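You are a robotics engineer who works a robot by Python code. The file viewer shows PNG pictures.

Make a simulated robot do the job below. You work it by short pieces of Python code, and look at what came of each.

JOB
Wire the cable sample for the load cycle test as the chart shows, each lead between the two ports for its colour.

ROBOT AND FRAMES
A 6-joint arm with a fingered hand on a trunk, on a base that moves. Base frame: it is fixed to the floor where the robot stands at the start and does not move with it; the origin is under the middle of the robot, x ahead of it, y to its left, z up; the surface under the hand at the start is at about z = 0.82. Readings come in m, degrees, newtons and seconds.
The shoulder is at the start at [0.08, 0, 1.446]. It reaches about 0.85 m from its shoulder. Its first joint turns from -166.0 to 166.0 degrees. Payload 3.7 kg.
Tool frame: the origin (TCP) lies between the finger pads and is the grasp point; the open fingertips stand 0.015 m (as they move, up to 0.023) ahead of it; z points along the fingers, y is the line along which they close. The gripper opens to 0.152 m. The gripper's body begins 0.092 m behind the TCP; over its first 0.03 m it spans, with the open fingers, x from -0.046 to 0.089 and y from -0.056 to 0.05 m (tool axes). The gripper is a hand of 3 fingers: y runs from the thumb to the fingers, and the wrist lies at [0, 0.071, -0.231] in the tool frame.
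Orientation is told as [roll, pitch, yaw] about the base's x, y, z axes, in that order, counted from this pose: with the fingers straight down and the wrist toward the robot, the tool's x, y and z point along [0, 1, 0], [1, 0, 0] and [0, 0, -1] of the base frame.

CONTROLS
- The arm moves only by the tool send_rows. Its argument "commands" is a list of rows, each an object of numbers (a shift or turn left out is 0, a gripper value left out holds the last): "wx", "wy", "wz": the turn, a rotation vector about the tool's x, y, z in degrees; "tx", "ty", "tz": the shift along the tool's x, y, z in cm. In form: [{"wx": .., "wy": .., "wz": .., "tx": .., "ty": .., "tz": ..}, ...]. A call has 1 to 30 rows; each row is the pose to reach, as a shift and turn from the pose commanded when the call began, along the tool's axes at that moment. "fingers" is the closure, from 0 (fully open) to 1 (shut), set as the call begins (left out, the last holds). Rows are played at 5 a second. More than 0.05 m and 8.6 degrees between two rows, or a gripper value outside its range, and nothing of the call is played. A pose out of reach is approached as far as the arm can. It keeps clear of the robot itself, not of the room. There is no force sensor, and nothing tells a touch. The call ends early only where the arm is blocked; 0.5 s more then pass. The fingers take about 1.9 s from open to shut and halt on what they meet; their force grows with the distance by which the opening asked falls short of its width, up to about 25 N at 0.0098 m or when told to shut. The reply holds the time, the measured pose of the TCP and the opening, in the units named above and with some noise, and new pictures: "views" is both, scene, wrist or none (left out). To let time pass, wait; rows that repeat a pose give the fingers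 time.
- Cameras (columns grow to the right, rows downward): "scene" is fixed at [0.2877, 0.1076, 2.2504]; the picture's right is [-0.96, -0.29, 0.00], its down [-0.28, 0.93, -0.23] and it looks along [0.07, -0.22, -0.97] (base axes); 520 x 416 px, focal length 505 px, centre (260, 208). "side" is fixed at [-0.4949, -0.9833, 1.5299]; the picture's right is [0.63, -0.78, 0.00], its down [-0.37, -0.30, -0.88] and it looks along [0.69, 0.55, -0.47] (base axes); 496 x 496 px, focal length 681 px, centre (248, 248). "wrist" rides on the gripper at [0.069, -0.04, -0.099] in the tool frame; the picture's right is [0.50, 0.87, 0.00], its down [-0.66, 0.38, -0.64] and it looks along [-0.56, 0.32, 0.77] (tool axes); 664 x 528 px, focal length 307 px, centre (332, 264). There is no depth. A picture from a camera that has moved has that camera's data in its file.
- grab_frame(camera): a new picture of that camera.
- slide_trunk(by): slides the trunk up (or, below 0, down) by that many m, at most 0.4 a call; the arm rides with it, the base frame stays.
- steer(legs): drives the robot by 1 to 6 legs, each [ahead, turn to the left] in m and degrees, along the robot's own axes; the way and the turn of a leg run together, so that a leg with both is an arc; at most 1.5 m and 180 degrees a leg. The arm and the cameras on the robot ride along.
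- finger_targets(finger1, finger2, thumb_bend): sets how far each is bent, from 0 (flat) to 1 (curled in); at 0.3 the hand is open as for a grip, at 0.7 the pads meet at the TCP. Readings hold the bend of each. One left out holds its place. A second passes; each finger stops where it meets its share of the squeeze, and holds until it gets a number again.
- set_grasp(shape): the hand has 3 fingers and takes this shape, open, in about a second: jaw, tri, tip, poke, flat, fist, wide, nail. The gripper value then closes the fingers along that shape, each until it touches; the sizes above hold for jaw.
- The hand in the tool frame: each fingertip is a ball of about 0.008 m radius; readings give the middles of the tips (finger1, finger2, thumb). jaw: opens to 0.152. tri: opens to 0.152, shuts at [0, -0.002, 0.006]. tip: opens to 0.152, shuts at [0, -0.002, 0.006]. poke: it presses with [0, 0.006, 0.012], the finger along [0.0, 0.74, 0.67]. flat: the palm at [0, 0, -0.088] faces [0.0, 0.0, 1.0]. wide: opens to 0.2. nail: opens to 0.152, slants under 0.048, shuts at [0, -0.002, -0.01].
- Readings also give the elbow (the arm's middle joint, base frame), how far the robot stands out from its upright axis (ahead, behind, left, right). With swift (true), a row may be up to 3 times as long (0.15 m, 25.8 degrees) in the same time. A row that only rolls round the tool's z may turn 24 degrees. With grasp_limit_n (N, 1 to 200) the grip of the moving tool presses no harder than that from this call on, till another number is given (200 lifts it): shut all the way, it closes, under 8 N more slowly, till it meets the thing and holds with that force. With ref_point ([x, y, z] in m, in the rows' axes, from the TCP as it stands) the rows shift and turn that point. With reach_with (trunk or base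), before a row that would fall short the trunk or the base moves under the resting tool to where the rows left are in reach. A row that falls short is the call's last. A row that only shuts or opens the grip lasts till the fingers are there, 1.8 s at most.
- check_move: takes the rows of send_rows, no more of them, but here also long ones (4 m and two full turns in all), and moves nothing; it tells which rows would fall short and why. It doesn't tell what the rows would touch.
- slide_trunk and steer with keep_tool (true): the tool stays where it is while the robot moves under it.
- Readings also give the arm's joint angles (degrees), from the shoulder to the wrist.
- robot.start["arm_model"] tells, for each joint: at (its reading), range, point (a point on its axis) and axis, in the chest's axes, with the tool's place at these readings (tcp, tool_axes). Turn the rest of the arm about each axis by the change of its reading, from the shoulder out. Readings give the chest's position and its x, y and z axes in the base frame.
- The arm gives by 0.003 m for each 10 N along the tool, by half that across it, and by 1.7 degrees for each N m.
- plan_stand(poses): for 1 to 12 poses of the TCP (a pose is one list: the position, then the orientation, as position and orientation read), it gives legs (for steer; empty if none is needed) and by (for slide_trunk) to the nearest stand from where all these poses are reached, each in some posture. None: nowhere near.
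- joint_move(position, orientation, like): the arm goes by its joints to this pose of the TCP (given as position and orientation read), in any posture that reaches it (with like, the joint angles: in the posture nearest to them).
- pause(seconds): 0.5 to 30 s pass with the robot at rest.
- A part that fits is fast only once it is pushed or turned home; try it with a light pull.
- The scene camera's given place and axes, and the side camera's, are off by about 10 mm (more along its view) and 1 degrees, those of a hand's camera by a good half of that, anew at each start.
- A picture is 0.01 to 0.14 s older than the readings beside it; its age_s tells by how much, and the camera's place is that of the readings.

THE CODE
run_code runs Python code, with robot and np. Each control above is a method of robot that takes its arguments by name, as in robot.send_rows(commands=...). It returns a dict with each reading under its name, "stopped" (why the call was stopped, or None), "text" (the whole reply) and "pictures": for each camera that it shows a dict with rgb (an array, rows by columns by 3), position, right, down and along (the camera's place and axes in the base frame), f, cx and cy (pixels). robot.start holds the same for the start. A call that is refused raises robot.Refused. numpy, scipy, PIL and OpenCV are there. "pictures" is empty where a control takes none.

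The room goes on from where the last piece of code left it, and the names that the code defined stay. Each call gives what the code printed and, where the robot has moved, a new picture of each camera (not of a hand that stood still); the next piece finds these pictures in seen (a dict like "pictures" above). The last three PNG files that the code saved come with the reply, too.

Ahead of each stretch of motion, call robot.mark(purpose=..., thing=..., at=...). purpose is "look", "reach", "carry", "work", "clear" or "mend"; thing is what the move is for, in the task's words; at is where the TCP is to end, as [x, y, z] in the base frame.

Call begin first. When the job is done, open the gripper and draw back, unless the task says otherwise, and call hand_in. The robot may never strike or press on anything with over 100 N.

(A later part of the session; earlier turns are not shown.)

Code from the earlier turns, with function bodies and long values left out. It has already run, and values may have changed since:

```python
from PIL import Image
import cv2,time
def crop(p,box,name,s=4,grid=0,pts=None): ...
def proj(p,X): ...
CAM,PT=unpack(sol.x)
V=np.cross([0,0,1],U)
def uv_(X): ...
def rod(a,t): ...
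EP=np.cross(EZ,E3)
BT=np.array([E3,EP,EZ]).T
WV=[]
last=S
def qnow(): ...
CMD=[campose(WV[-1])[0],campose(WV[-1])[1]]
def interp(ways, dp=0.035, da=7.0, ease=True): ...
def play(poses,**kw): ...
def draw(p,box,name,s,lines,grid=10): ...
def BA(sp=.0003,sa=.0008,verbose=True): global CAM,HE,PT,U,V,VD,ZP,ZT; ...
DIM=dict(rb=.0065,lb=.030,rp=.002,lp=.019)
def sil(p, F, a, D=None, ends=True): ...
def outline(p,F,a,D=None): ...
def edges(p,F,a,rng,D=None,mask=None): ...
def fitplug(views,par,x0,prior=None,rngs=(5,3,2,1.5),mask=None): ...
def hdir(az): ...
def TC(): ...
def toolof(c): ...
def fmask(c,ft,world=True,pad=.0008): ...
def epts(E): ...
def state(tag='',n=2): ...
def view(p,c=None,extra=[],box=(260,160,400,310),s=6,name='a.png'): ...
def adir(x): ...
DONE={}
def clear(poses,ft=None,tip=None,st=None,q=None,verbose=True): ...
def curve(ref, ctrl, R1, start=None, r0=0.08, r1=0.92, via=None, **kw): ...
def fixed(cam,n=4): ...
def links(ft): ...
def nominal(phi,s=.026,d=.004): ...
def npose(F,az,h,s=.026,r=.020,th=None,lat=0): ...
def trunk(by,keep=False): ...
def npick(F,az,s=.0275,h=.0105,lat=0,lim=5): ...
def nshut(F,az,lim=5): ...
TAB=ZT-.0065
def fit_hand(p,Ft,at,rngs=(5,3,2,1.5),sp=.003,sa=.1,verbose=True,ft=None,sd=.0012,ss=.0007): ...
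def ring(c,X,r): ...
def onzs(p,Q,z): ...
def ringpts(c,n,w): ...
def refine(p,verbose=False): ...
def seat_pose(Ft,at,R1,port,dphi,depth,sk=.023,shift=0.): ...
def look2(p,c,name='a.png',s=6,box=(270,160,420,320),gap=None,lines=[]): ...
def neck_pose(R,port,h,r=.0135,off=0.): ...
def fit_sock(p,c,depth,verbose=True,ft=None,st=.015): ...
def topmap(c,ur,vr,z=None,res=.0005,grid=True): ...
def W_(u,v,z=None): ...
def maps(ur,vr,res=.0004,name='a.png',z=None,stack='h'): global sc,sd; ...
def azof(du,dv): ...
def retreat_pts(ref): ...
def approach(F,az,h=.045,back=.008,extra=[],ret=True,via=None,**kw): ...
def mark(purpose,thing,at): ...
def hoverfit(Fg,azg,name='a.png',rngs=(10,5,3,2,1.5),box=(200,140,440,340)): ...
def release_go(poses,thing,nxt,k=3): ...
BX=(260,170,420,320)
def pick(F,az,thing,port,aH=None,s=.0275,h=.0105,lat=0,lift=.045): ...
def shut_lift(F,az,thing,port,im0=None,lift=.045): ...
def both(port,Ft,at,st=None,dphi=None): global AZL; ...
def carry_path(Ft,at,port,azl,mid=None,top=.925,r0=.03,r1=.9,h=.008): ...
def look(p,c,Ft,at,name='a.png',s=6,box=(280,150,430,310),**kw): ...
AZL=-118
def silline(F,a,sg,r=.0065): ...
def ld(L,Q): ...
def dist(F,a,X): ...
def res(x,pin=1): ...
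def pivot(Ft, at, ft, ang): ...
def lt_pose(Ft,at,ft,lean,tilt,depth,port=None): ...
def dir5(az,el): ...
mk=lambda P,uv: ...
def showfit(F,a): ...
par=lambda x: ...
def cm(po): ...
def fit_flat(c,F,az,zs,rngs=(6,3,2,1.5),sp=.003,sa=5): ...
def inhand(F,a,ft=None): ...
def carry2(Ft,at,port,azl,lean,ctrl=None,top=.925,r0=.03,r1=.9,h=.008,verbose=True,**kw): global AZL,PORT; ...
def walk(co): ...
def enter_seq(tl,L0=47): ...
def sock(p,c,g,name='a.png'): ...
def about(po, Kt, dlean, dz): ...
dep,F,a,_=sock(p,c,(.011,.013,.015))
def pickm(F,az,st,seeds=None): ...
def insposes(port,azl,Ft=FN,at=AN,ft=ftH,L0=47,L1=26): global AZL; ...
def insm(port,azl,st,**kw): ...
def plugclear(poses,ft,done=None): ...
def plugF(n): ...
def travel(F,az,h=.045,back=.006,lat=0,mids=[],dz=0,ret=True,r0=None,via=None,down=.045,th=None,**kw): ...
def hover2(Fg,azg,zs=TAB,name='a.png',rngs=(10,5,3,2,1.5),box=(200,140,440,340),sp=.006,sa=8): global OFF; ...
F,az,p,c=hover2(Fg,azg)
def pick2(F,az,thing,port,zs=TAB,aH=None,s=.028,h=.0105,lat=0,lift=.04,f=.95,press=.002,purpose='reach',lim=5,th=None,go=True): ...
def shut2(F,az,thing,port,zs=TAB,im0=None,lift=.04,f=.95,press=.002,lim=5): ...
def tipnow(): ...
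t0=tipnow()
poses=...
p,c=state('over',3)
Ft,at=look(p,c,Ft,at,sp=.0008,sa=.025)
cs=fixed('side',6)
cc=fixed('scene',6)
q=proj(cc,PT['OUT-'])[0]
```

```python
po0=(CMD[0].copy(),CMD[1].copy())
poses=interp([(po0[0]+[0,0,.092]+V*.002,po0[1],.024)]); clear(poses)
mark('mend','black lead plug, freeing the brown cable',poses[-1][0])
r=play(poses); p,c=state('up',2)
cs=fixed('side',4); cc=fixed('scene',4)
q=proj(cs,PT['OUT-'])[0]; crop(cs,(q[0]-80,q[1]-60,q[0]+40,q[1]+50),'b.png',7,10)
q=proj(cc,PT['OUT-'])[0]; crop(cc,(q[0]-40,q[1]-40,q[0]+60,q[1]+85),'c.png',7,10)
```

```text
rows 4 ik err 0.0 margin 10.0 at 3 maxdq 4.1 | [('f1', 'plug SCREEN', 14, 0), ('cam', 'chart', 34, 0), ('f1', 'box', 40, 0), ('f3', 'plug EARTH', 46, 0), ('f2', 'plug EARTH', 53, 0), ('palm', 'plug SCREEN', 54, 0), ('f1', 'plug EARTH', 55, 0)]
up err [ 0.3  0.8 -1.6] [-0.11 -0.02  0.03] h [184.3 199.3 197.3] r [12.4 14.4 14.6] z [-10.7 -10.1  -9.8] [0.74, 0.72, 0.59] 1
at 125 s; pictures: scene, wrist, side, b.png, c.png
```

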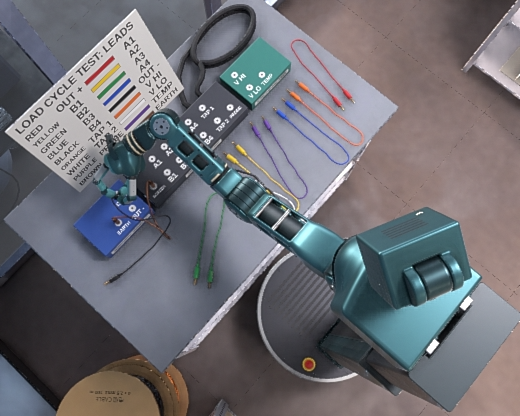

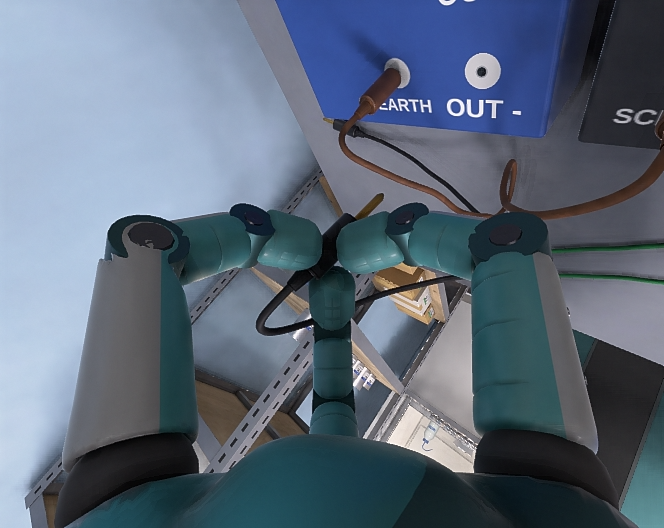

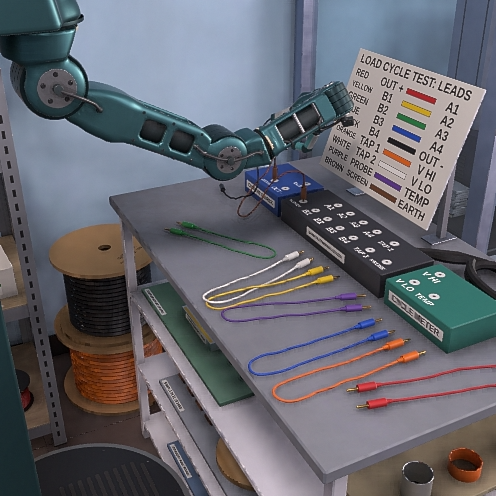

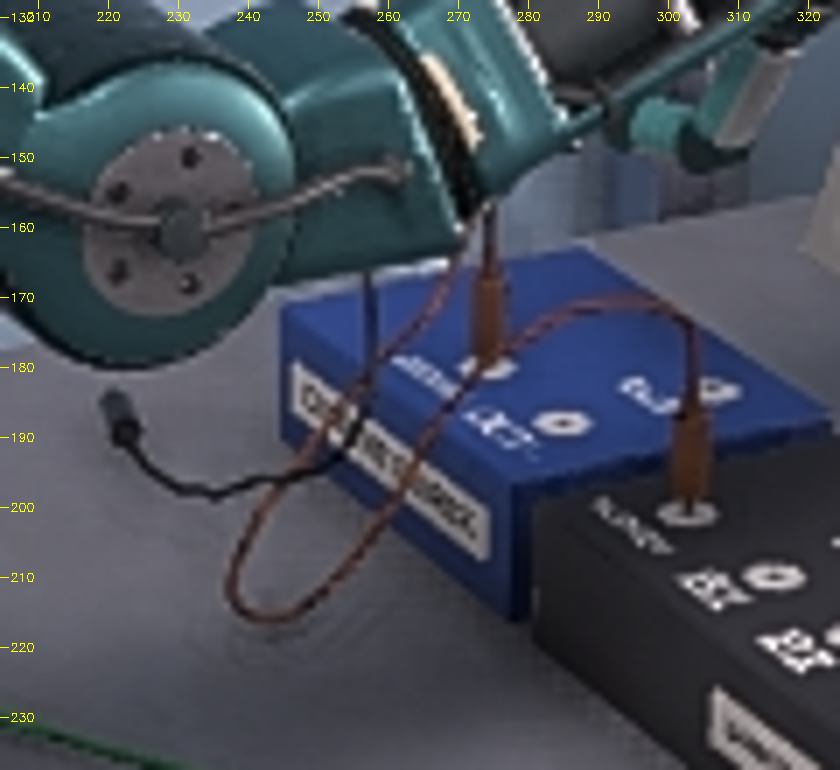

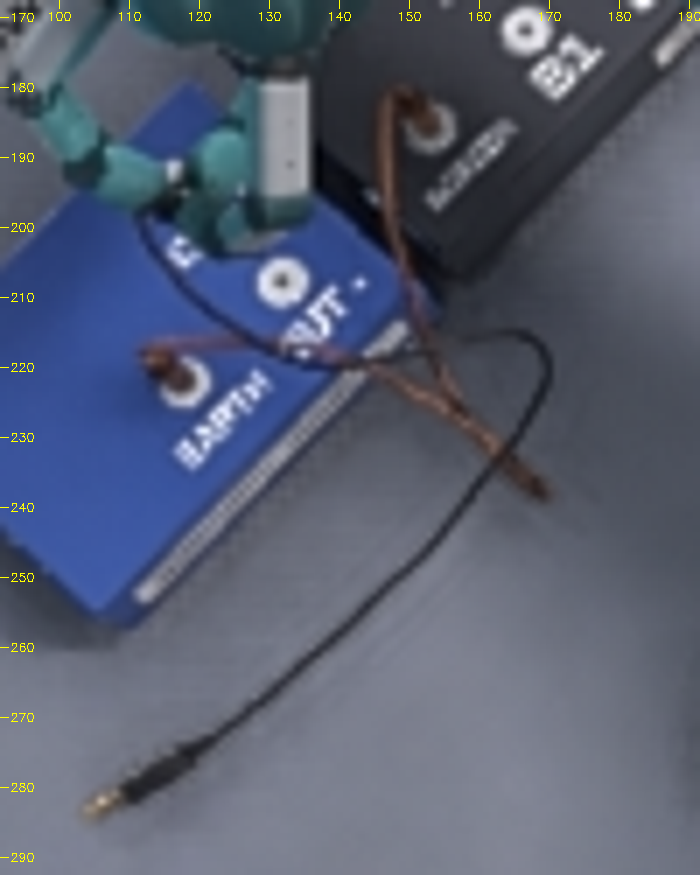

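```python
OFF=np.array([.0010,.0014,-.0012]); ft0=np.array(last['fingertips']); Ft,at,E=fit_hand(p,Ft,at,sp=.0008,sa=.025); phi=np.degrees(np.arccos(at[2]))
po=cm(lt_pose(Ft,at,ft0,47,phi-47,-.006))
poses=interp([(po[0]+[0,0,.03]+V*.004,po[1],.03),(po[0],po[1],.015)]); clear(poses)
mark('carry','black lead plug into OUT-',poses[-1][0])
def over(poses):
    global Ft,at,OFF,p,c
    r=play(poses); p,c=state('over',3); OFF=toolof(c)[0]-CMD[0]; Ft,at=look(p,c,Ft,at,sp=.0008,sa=.025,s=5); print(inhand(Ft,at))
over(poses)
```

```text
hand F [12.2  0.1 10.5] tip [28.  -0.8 20.5] phi,yaw [57.5 -2.7] s 27.5 d 6.9 dist [np.float64(18.0), np.float64(12.5), np.float64(15.7)] n 48 sd [0.4 0.4 0.9 0.8 0.5]
rows 6 ik err 0.0 margin 13.3 at 0 maxdq 4.0 | [('f1', 'plug SCREEN', 7, 5), ('f1', 'box', 16, 5), ('cam', 'chart', 26, 5), ('palm', 'plug SCREEN', 33, 5), ('f3', 'plug EARTH', 38, 5), ('f3', 'box', 43, 5), ('f2', 'plug EARTH', 45, 5)]
over err [ 0.4  2.  -0.8] [-0.09 -0.15  0.18] h [ 94.7 109.7 107.7] r [12.4 14.4 14.6] z [-10.7 -10.1  -9.8] [0.74, 0.72, 0.59] 2
hand F [12.2  0.1 10.6] tip [28.  -0.9 20.6] phi,yaw [57.8 -3.1] s 27.5 d 7.2 dist [np.float64(18.2), np.float64(12.5), np.float64(16.0)] n 46 sd [0.2 0.2 0.6 0.6 0.4]
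tip-hole mm [-0.3  0.6  6.3] axis [-0.023 -0.187 -0.982] [('OUT+', 60), ('OUT-', 60)] [0.2 0.2 0.2]
phi 57.8 yaw -3.1 s 27.5 d 6.9 lat 1.9
at 127 s; pictures: scene, wrist, side, a.png
```

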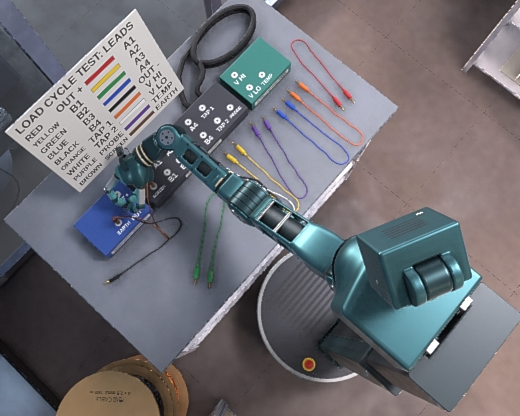

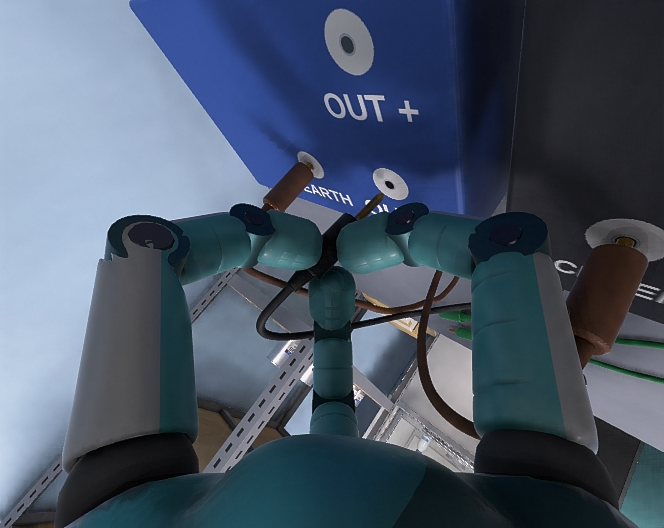

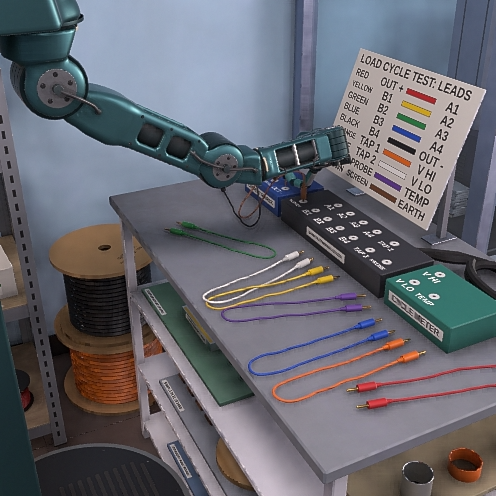

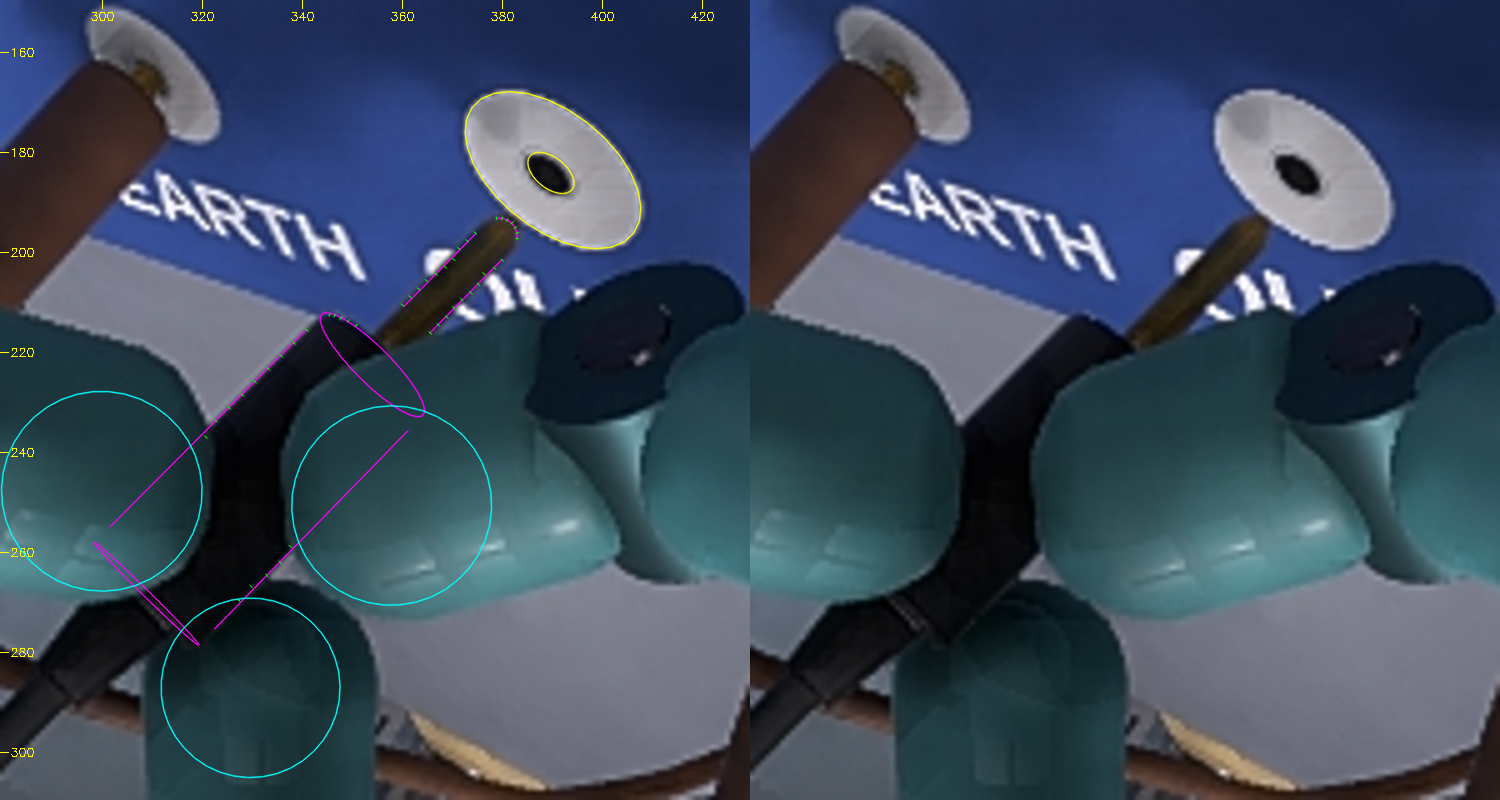

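```python
def fit_hand(p,Ft,at,rngs=(5,3,2,1.5),sp=.0015,sa=.05,verbose=True,ft=None,**kw):
    # the axis stays in the middle of the pinch (GRIP), as measured on the table
    t=TC(); t['rgb']=p['rgb']; ft=np.array(last['fingertips'] if ft is None else ft); b=at@BT; s0=GRIP['s']
    K=(Ft-at*s0)@BT; x0=np.r_[K[0],K[2],np.arctan2(b[0],b[2]),np.arcsin(b[1])]
    def par(x): a=adir(x[2:]); return BT@np.array([x[0],GRIP['ep'],x[1]])+a*s0,a
    prior=lambda x:np.r_[(x[:2]-x0[:2])/.002,(x[2]-x0[2])/.06,np.repeat((x[3]-GRIP['yaw'])/.03,9)]
    x,s,E=fitplug([t],par,x0,prior=prior,rngs=rngs,mask=fmask(t,ft,False,pad=.0003)); F,a=par(x)
    if verbose: print('hand F',(F@BT*1000).round(1),'tip',((F+a*DIM['lp'])@BT*1000).round(1),'n',len(E[0]),'good',int((np.abs(s.fun[:len(E[0])])<1.2).sum()))
    return F,a,E
GRIP=dict(s=.0265,ep=.00055,yaw=np.radians(-2.4))
Ft,at=look(p,c,Ft,at,s=5); print(inhand(Ft,at))
```

```text
hand F [12.4 -0.6  9.4] tip [28.1 -1.4 19.5] n 47 good 43
tip-hole mm [ 0.1 -0.3  7. ] axis [-0.031 -0.174 -0.984] [('OUT+', 60), ('OUT-', 60)] [0.2 0.2 0.2]
phi 57.1 yaw -2.5 s 27.2 d 5.4 lat 0.9
at 127 s; pictures: a.png
```

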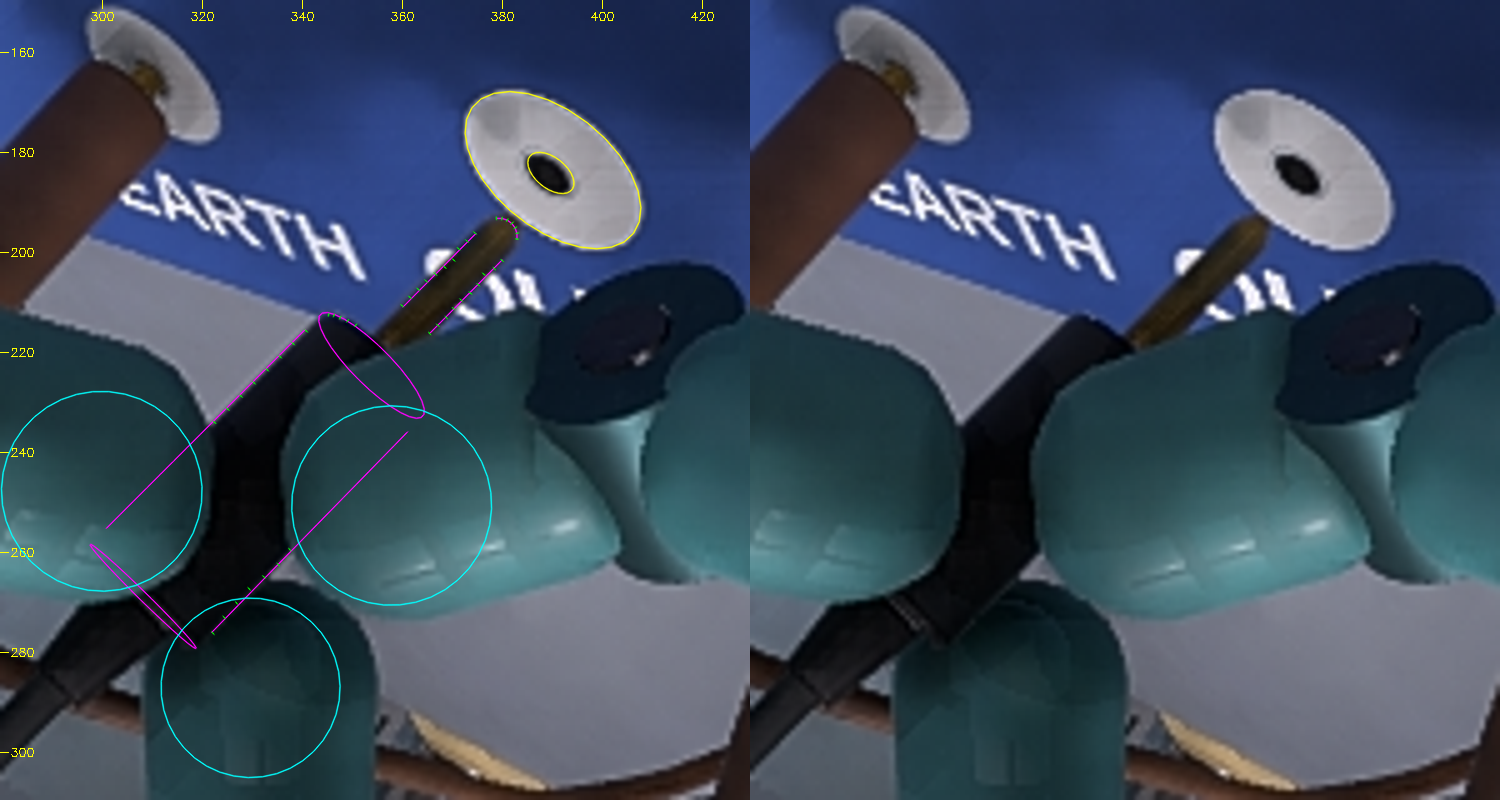

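```python
def enter(thing,L0=47,L1=29):
    global p,c,dep,Fs,As,SEAT
    ft0=np.array(last['fingertips']); tl=np.degrees(np.arccos(at[2]))-L0
    seq=[(L0,tl,-.002),(L0,tl,.0005),(L0,tl*.9,.0025),(L0-2,tl*.55,.0045),(L0-5.5,tl*.2,.0055)]
    n=int(np.ceil((L0-5.5-L1)/5.5)); seq+=[(L,0,.0062) for L in np.linspace(L0-5.5,L1,n+1)[1:]]
    poses=[cm(lt_pose(Ft,at,ft0,*s_)) for s_ in seq]; clear(poses+[(poses[-1][0]-[0,0,.008],poses[-1][1])]); print(plugclear(poses,ft0))
    mark('work',thing,poses[-1][0]-[0,0,.008])
    r=play(poses); p,c=state('in',2); dep,Fs,As,_=sock(p,c,(.003,.006,.008,.010))
enter('black lead plug into OUT-')
```

```text
rows 9 ik err 0.0 margin 16.9 at 7 maxdq 5.3 | [('f1', 'plug SCREEN', 0, 8), ('f1', 'box', 7, 3), ('cam', 'chart', 22, 2), ('f3', 'box', 23, 8), ('palm', 'plug SCREEN', 24, 2), ('f2', 'box', 25, 8), ('f3', 'plug EARTH', 36, 1)]
(1, 'f1', 'SCREEN', 6)
in err [0.8 1.9 0.2] [-0.06  0.15  0.04] h [88.8 98.8 95.9] r [12.4 14.4 14.3] z [-10.7 -10.1  -9.2] [0.74, 0.72, 0.59] 2
depth 5.6 tilt [0.4 0.1] score 18.4 s of balls [20.1 30.1 27.1] dist [22.8 11.7 14.9] axis off pair line -5.1
phi 28.7 yaw -3.5 s 28.6 d 5.0 lat 1.6
at 129 s; pictures: scene, wrist, side, a.png
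```

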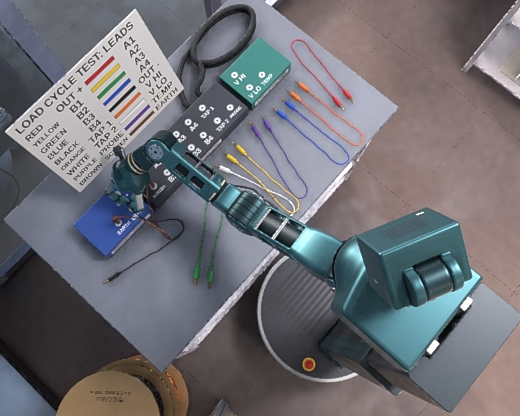

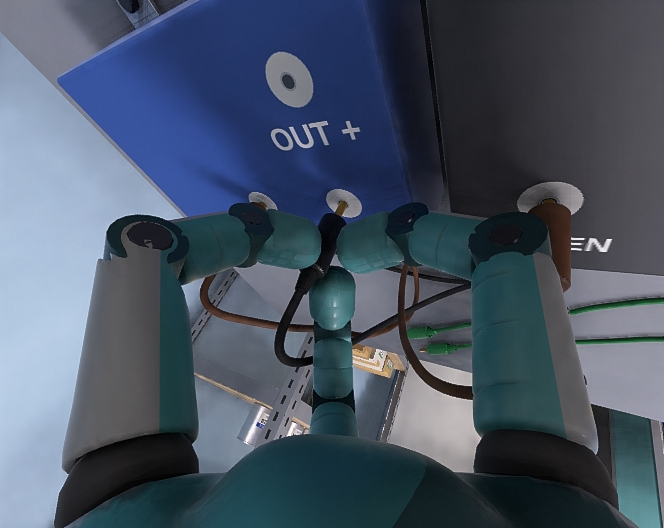

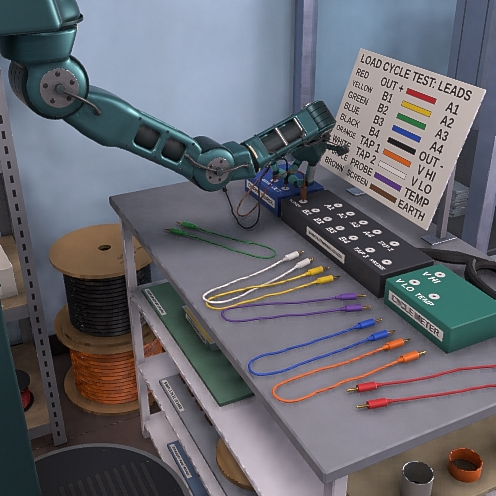

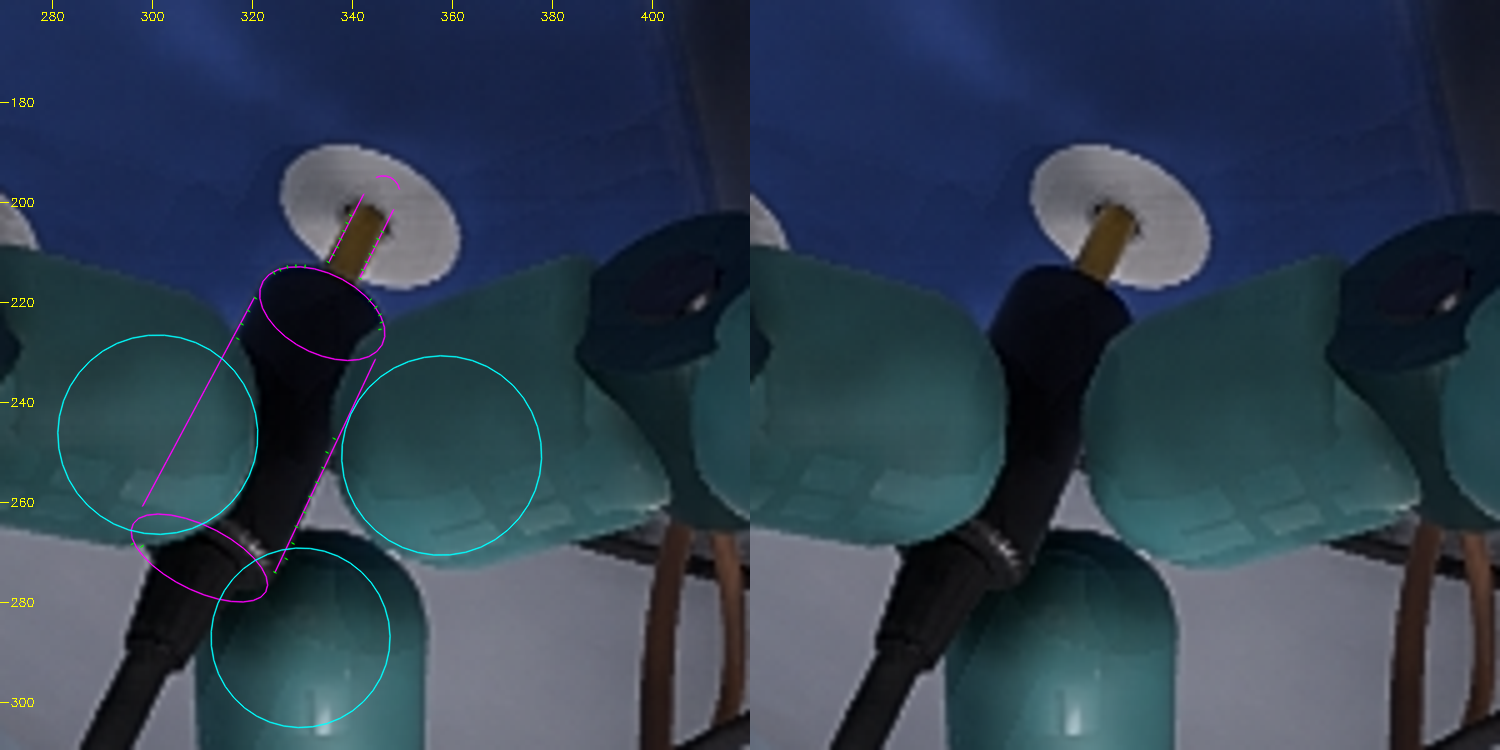

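```python
def push(over=.0045,lim=None):
    global p,c,dep,Fs,As
    D=.0138-dep+over-max(0,(toolof(c)[0]-CMD[0]-OFF)[2]); n=int(np.ceil(D/.0035))
    poses=[(CMD[0]-[0,0,D*k/n],CMD[1]) for k in range(1,n+1)]
    r=play(poses,**({'grasp_limit_n':lim} if lim else {})); p,c=state('push',2); print('lag',((toolof(c)[0]-CMD[0]-OFF)*1000).round(1)); dep,Fs,As,_=sock(p,c,(.009,.011,.013,.015))
push()
```

```text
push err [1.3 2.1 2.2] [-0.04 -0.01  0.04] h [81.8 88.7 87.6] r [ 9.4 14.5 13.5] z [-12.  -10.5 -10.7] [0.75, 0.72, 0.59] 2
lag [0.9 0.1 3. ]
depth 7.6 tilt [1.4 0.8] score 13.0 s of balls [15.3 22.2 20.6] dist [20.1 12.1 15.1] axis off pair line -5.6
phi 27.9 yaw -4.2 s 21.4 d 5.4 lat 1.7
at 130 s; pictures: scene, wrist, side, a.png
```

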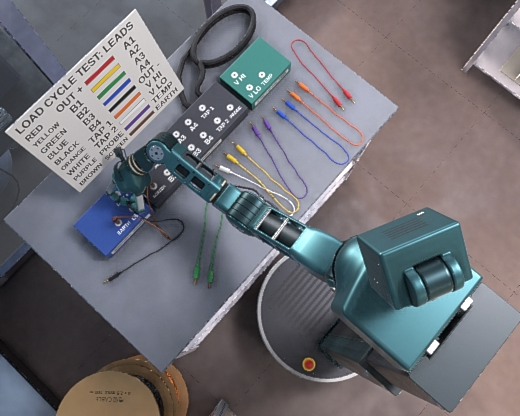

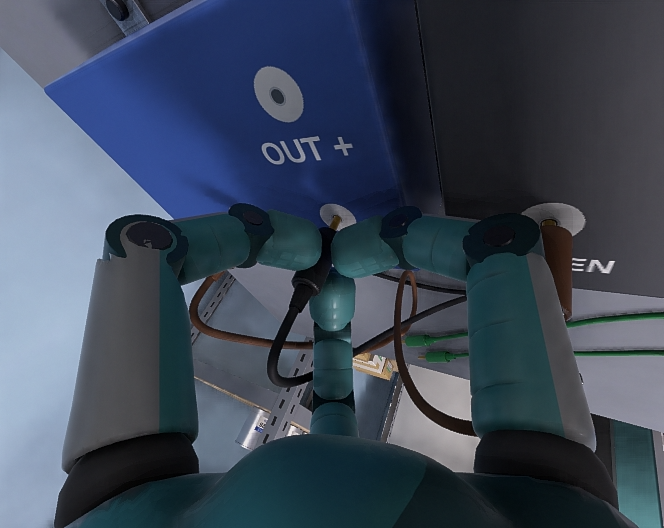

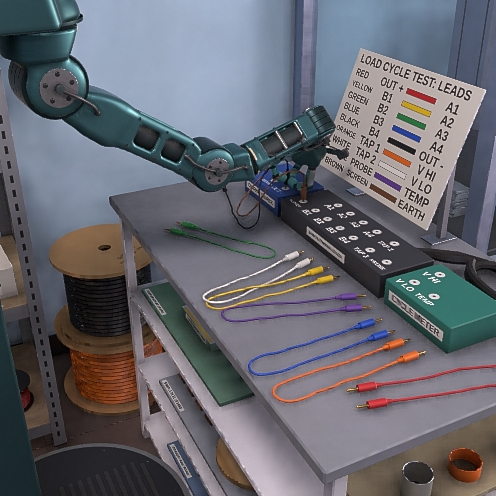

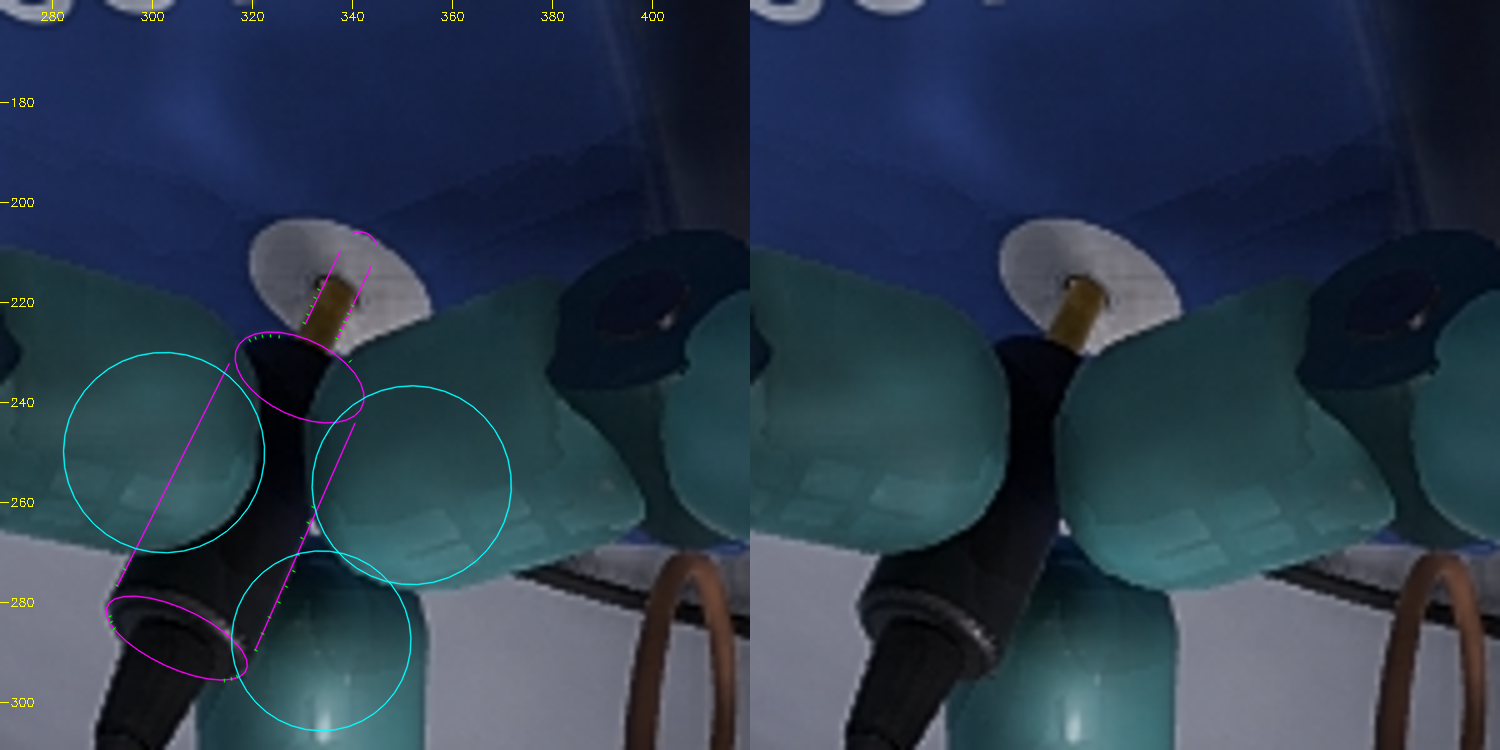

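```python
def yawabout(po,port,deg):
    Rz=rod([0,0,1],np.radians(deg)); X=PT[port]-OFF; return X+Rz@(po[0]-X),Rz@po[1]
po0=(CMD[0].copy(),CMD[1].copy())
poses=[yawabout((po0[0]-[0,0,dz],po0[1]),'OUT-',yw) for dz,yw in [(0,2),(.002,4),(.005,4),(.0075,4),(.0085,4)]]
real=[(P[0]+OFF+[0,0,.003],P[1]) for P in poses]; clear(real); print(plugclear(real,last['fingertips']))
r=play(poses,fingers=.97,grasp_limit_n=16); AZL+=4; p,c=state('push',2); print('lag',((toolof(c)[0]-CMD[0]-OFF)*1000).round(1)); dep,Fs,As,_=sock(p,c,(.009,.011,.013,.015))
```

```text
rows 5 ik err 0.0 margin 20.7 at 0 maxdq 3.3 | [('f1', 'box', 3, 4), ('f1', 'plug SCREEN', 4, 0), ('f3', 'box', 13, 4), ('f2', 'box', 15, 4), ('cam', 'chart', 26, 4), ('palm', 'plug SCREEN', 29, 4), ('f3', 'plug EARTH', 38, 3)]
(4, 'f1', 'SCREEN', 0)
push err [0.9 3.8 3.5] [-0.01 -0.18  0.19] h [80.4 81.4 79.3] r [ 3.5 14.5 13.8] z [-15.5 -10.5  -9.2] [0.78, 0.72, 0.59] 1
lag [0.4 1.8 4.3]
depth 12.8 tilt [ 0.6 -0.3] score 12.8 s of balls [18.8 20.  17.5] dist [15.6 12.8 13.5] axis off pair line -4.1
phi 29.2 yaw -3.5 s 18.8 d 4.1 lat 0.5
at 132 s; pictures: scene, wrist, side, a.png
```

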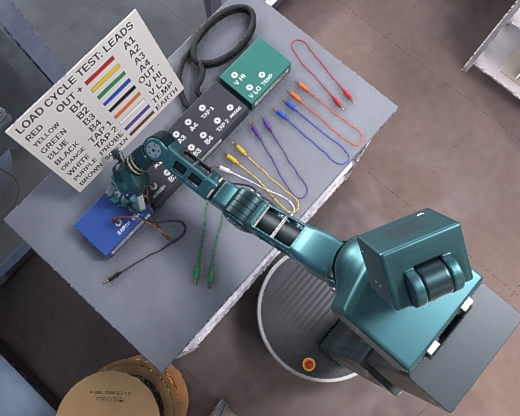

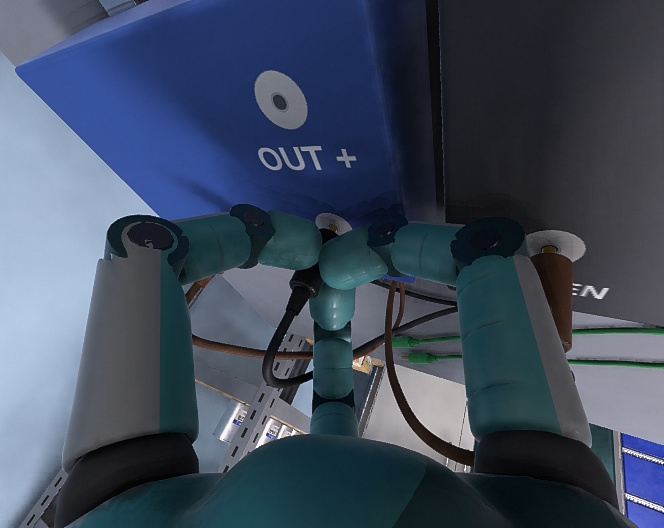

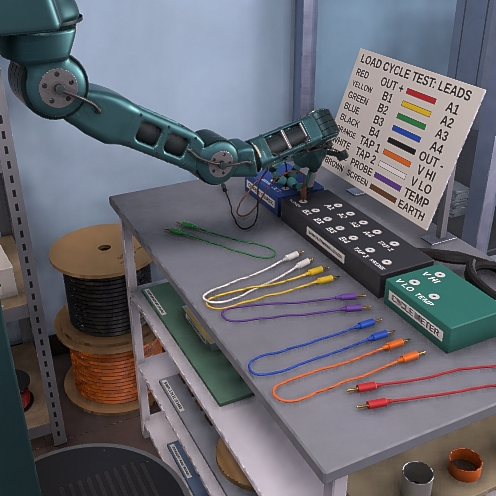

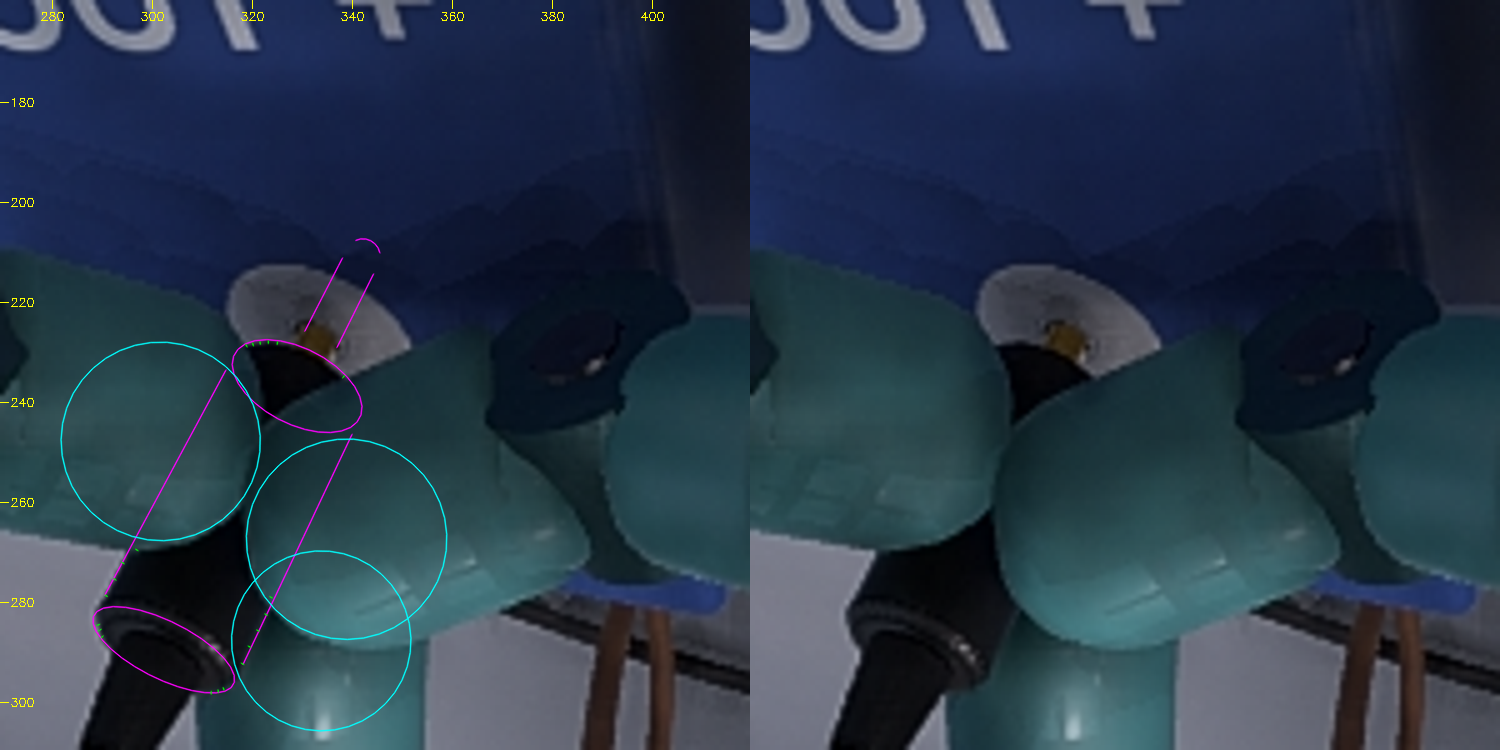

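```python
def depth_of(p,c,port,g=(.011,.013,.015),ft=None):
    ft=p['r']['fingertips'] if ft is None else ft; H=PT[port]+[0,0,-.003]
    def par(x):
        a=np.array([x[0],x[1],-1.]);a/=np.linalg.norm(a); return H-a*(DIM['lp']-x[2]+.003),a
    fm=fmask(c,ft,pad=.002); mask=lambda P,uv: P[2]<ZP+.0002 or fm(P,uv); best=None
    for d0 in g:
        x,s,E=fitplug([c],par,np.array([0,0,d0]),prior=lambda x:np.r_[np.repeat(x[:2],4)/.03,(x[2]-d0)/.005],rngs=(4,3,2,1.5),mask=mask)
        sc_=sum(1 for (e,f) in zip(E[0],s.fun) if abs(f)<1.5 and e[3]>=3)+.2*(np.abs(s.fun)<1.5).sum()
        if best is None or sc_>best[0]: best=(sc_,x,E)
    sc_,x,E=best; F,a=par(x); q=proj(c,PT[port]+[0,0,.015])[0]; w=int(min(60,307*.035/np.linalg.norm(c['position']-PT[port])))
    im=draw(p,(q[0]-w,q[1]-w,q[0]+w,q[1]+w),None,6,outline(c,F,a)+epts(E)+[(ring(c,PT[port],.0095),(255,255,0))],20)
    return round(x[2]*1000,1),np.degrees(x[:2]).round(1),round(sc_,1),cv2.resize(im,(600,600))
po_=[w for w in WV if w['tag']=='over'][-1]; co_=refine(po_); ims=[]
for n in ('EARTH','SCREEN'):
    o_=depth_of(po_,co_,n); print(n,o_[:3]); ims.append(o_[3])
pu_=[w for w in WV if w['tag']=='up'][-1]; o_=depth_of(pu_,refine(pu_),'EARTH'); print(o_[:3]); ims.append(o_[3])
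Image.fromarray(np.hstack(ims)).save('a.png')
```

```text
EARTH (np.float64(13.8), array([-0.2, -0.9]), np.float64(21.0))
SCREEN (np.float64(11.8), array([ 0.1, -0.3]), np.float64(17.2))
(np.float64(13.8), array([-0.2,  0.1]), np.float64(19.8))
at 132 s; pictures: a.png
```

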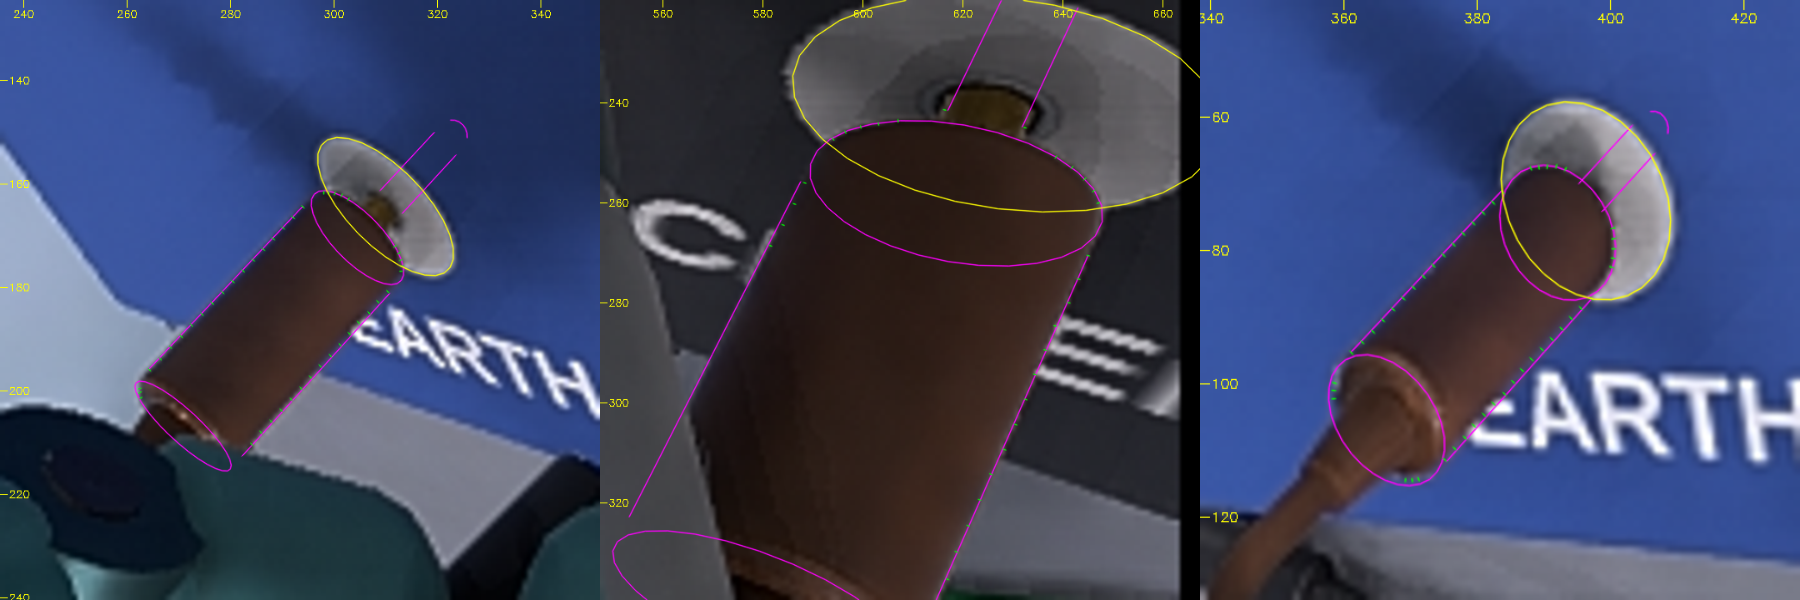

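```python
def refine_all(p):
    global DONE
    k=DONE; DONE={}
    try: return refine(p)
    finally: DONE=k
ims=[]
for w in WV[-6:]:
    try:
        c_=refine_all(w); o_=depth_of(w,c_,'SCREEN'); print(w['tag'],c_['used'],(c_['d'][:3]*1000).round(1),o_[:3]); ims.append(o_[3])
    except Exception as e: print(w['tag'],'err',e)
Image.fromarray(np.hstack(ims[-3:])).save('a.png')
```

```text
over [('OUT+', 60), ('OUT-', 60), ('EARTH', 52), ('SCREEN', 28)] [-0.9 -0.6  0.1] (np.float64(11.9), array([ 1.1, -0.3]), np.float64(19.4))
up [('OUT-', 60), ('EARTH', 43)] [0.2 0.1 0.9] (np.float64(12.0), array([0.1, 0.3]), np.float64(5.8))
over [('OUT+', 60), ('OUT-', 60), ('EARTH', 51), ('SCREEN', 33)] [-0.3  0.5  0.4] (np.float64(11.8), array([ 0.3, -0.1]), np.float64(17.2))
in [('OUT+', 60), ('OUT-', 56), ('EARTH', 33), ('SCREEN', 35)] [ 0.4 -0.1  1. ] (np.float64(11.7), array([-0.1, -0.6]), np.float64(15.0))
push [('OUT+', 60), ('OUT-', 40), ('SCREEN', 31)] [-1.   0.4 -0.5] (np.float64(11.7), array([-0.2, -0.7]), np.float64(9.8))
push [('OUT+', 60), ('SCREEN', 31)] [-0.3  0.8  0.2] (np.float64(11.6), array([-0.1, -0.6]), np.float64(10.8))
at 132 s; pictures: a.png
```

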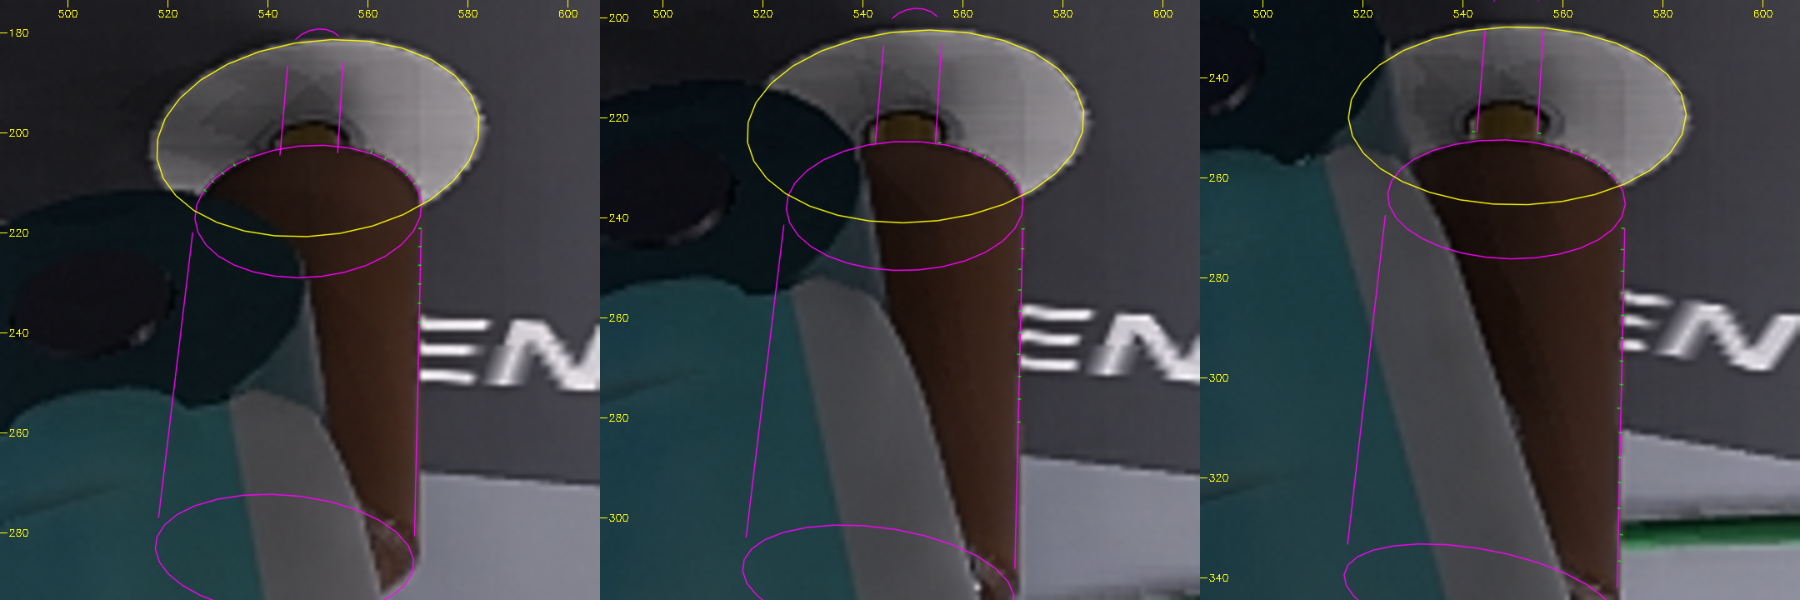

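```python
def depth2(p,c,port,tilt=None):
    # depth from the front rim and from the rear rim, each by a scan along the axis
    ft=p['r']['fingertips']; H=PT[port]+[0,0,-.003]; fm=fmask(c,ft,pad=.0003); mask=lambda P,uv: P[2]<ZP+.0002 or fm(P,uv)
    d,tl,sc_,im=depth_of(p,c,port,g=(.005,.008,.011,.013,.015),ft=ft)
    a=np.r_[np.radians(tl),-1.]; a/=np.linalg.norm(a); out=[]
    F=H-a*(DIM['lp']-d/1000+.003); E=edges(c,F,a,3,None,mask); P=sil(c,F,a)[0]; uv=proj(c,P); uv2=proj(c,P+a*.001)
    for k in (3,4):
        v=[((q-uv[i])@n)/((uv2[i]-uv[i])@n) for i,q,n,kk in E if kk==k and abs((uv2[i]-uv[i])@n)>.6]
        out.append((round(d+np.median(v),1),len(v)) if v else None)
    return d,out,im
ims=[]
for i in list(range(34,45)):
    w=WV[i]; c_=refine_all(w)
    try:
        d,o_,im=depth2(w,c_,'EARTH'); print(i,w['tag'],d,o_,'tcp z',round(toolof(c_)[0][2]*1000,1)); ims.append(im)
    except Exception as e: print(i,'err',e)
Image.fromarray(np.vstack([np.hstack(ims[3:6]),np.hstack(ims[6:9])])).save('a.png')
for i in range(53,len(WV)):
    w=WV[i]
    if w['tag'] in('in','push','push2','pull'):
        port='SCREEN' if w['r']['time']<112 else 'OUT-'; c_=refine_all(w); d,o_,im=depth2(w,c_,port); print(i,port,w['tag'],d,o_)
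```

```text
34 entered 4.2 [(np.float64(4.2), 5), (np.float64(4.4), 3)] tcp z 903.8
35 straighten 1 7.1 [(np.float64(6.8), 5), (np.float64(7.4), 6)] tcp z 898.8
36 straighten 2 9.6 [(np.float64(9.3), 7), (np.float64(9.8), 6)] tcp z 897.1
37 push 13.1 [(np.float64(12.5), 5), (np.float64(13.3), 6)] tcp z 890.7
38 push 2 14.1 [(np.float64(13.4), 5), (np.float64(14.2), 6)] tcp z 887.5
39 neck 13.3 [(np.float64(13.3), 10), (np.float64(14.3), 6)] tcp z 907.5
40 neck push 14.3 [(np.float64(13.6), 5), (np.float64(14.4), 6)] tcp z 894.5
41 full push 13.5 [(np.float64(13.8), 5), (np.float64(14.6), 6)] tcp z 891.9
42 pull 13.6 [(np.float64(13.4), 7), (np.float64(14.4), 6)] tcp z 895.8
43 released 13.3 [(np.float64(13.2), 5), (np.float64(14.5), 4)] tcp z 954.5
44 hover 5.0 [None, None] tcp z 868.1
58 SCREEN in 7.0 [(np.float64(6.6), 5), (np.float64(7.2), 6)]
59 SCREEN push 12.7 [(np.float64(12.0), 5), (np.float64(12.8), 6)]
60 SCREEN push2 13.4 [(np.float64(13.1), 1), (np.float64(13.5), 6)]
61 SCREEN pull 13.2 [(np.float64(12.6), 1), (np.float64(13.3), 6)]
70 OUT- in 5.6 [(np.float64(5.6), 10), (np.float64(5.6), 2)]
71 OUT- push 7.8 [(np.float64(7.0), 6), (np.float64(7.7), 6)]
72 OUT- push 12.6 [(np.float64(12.3), 7), (np.float64(12.8), 6)]
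at 132 s; pictures: a.png
```

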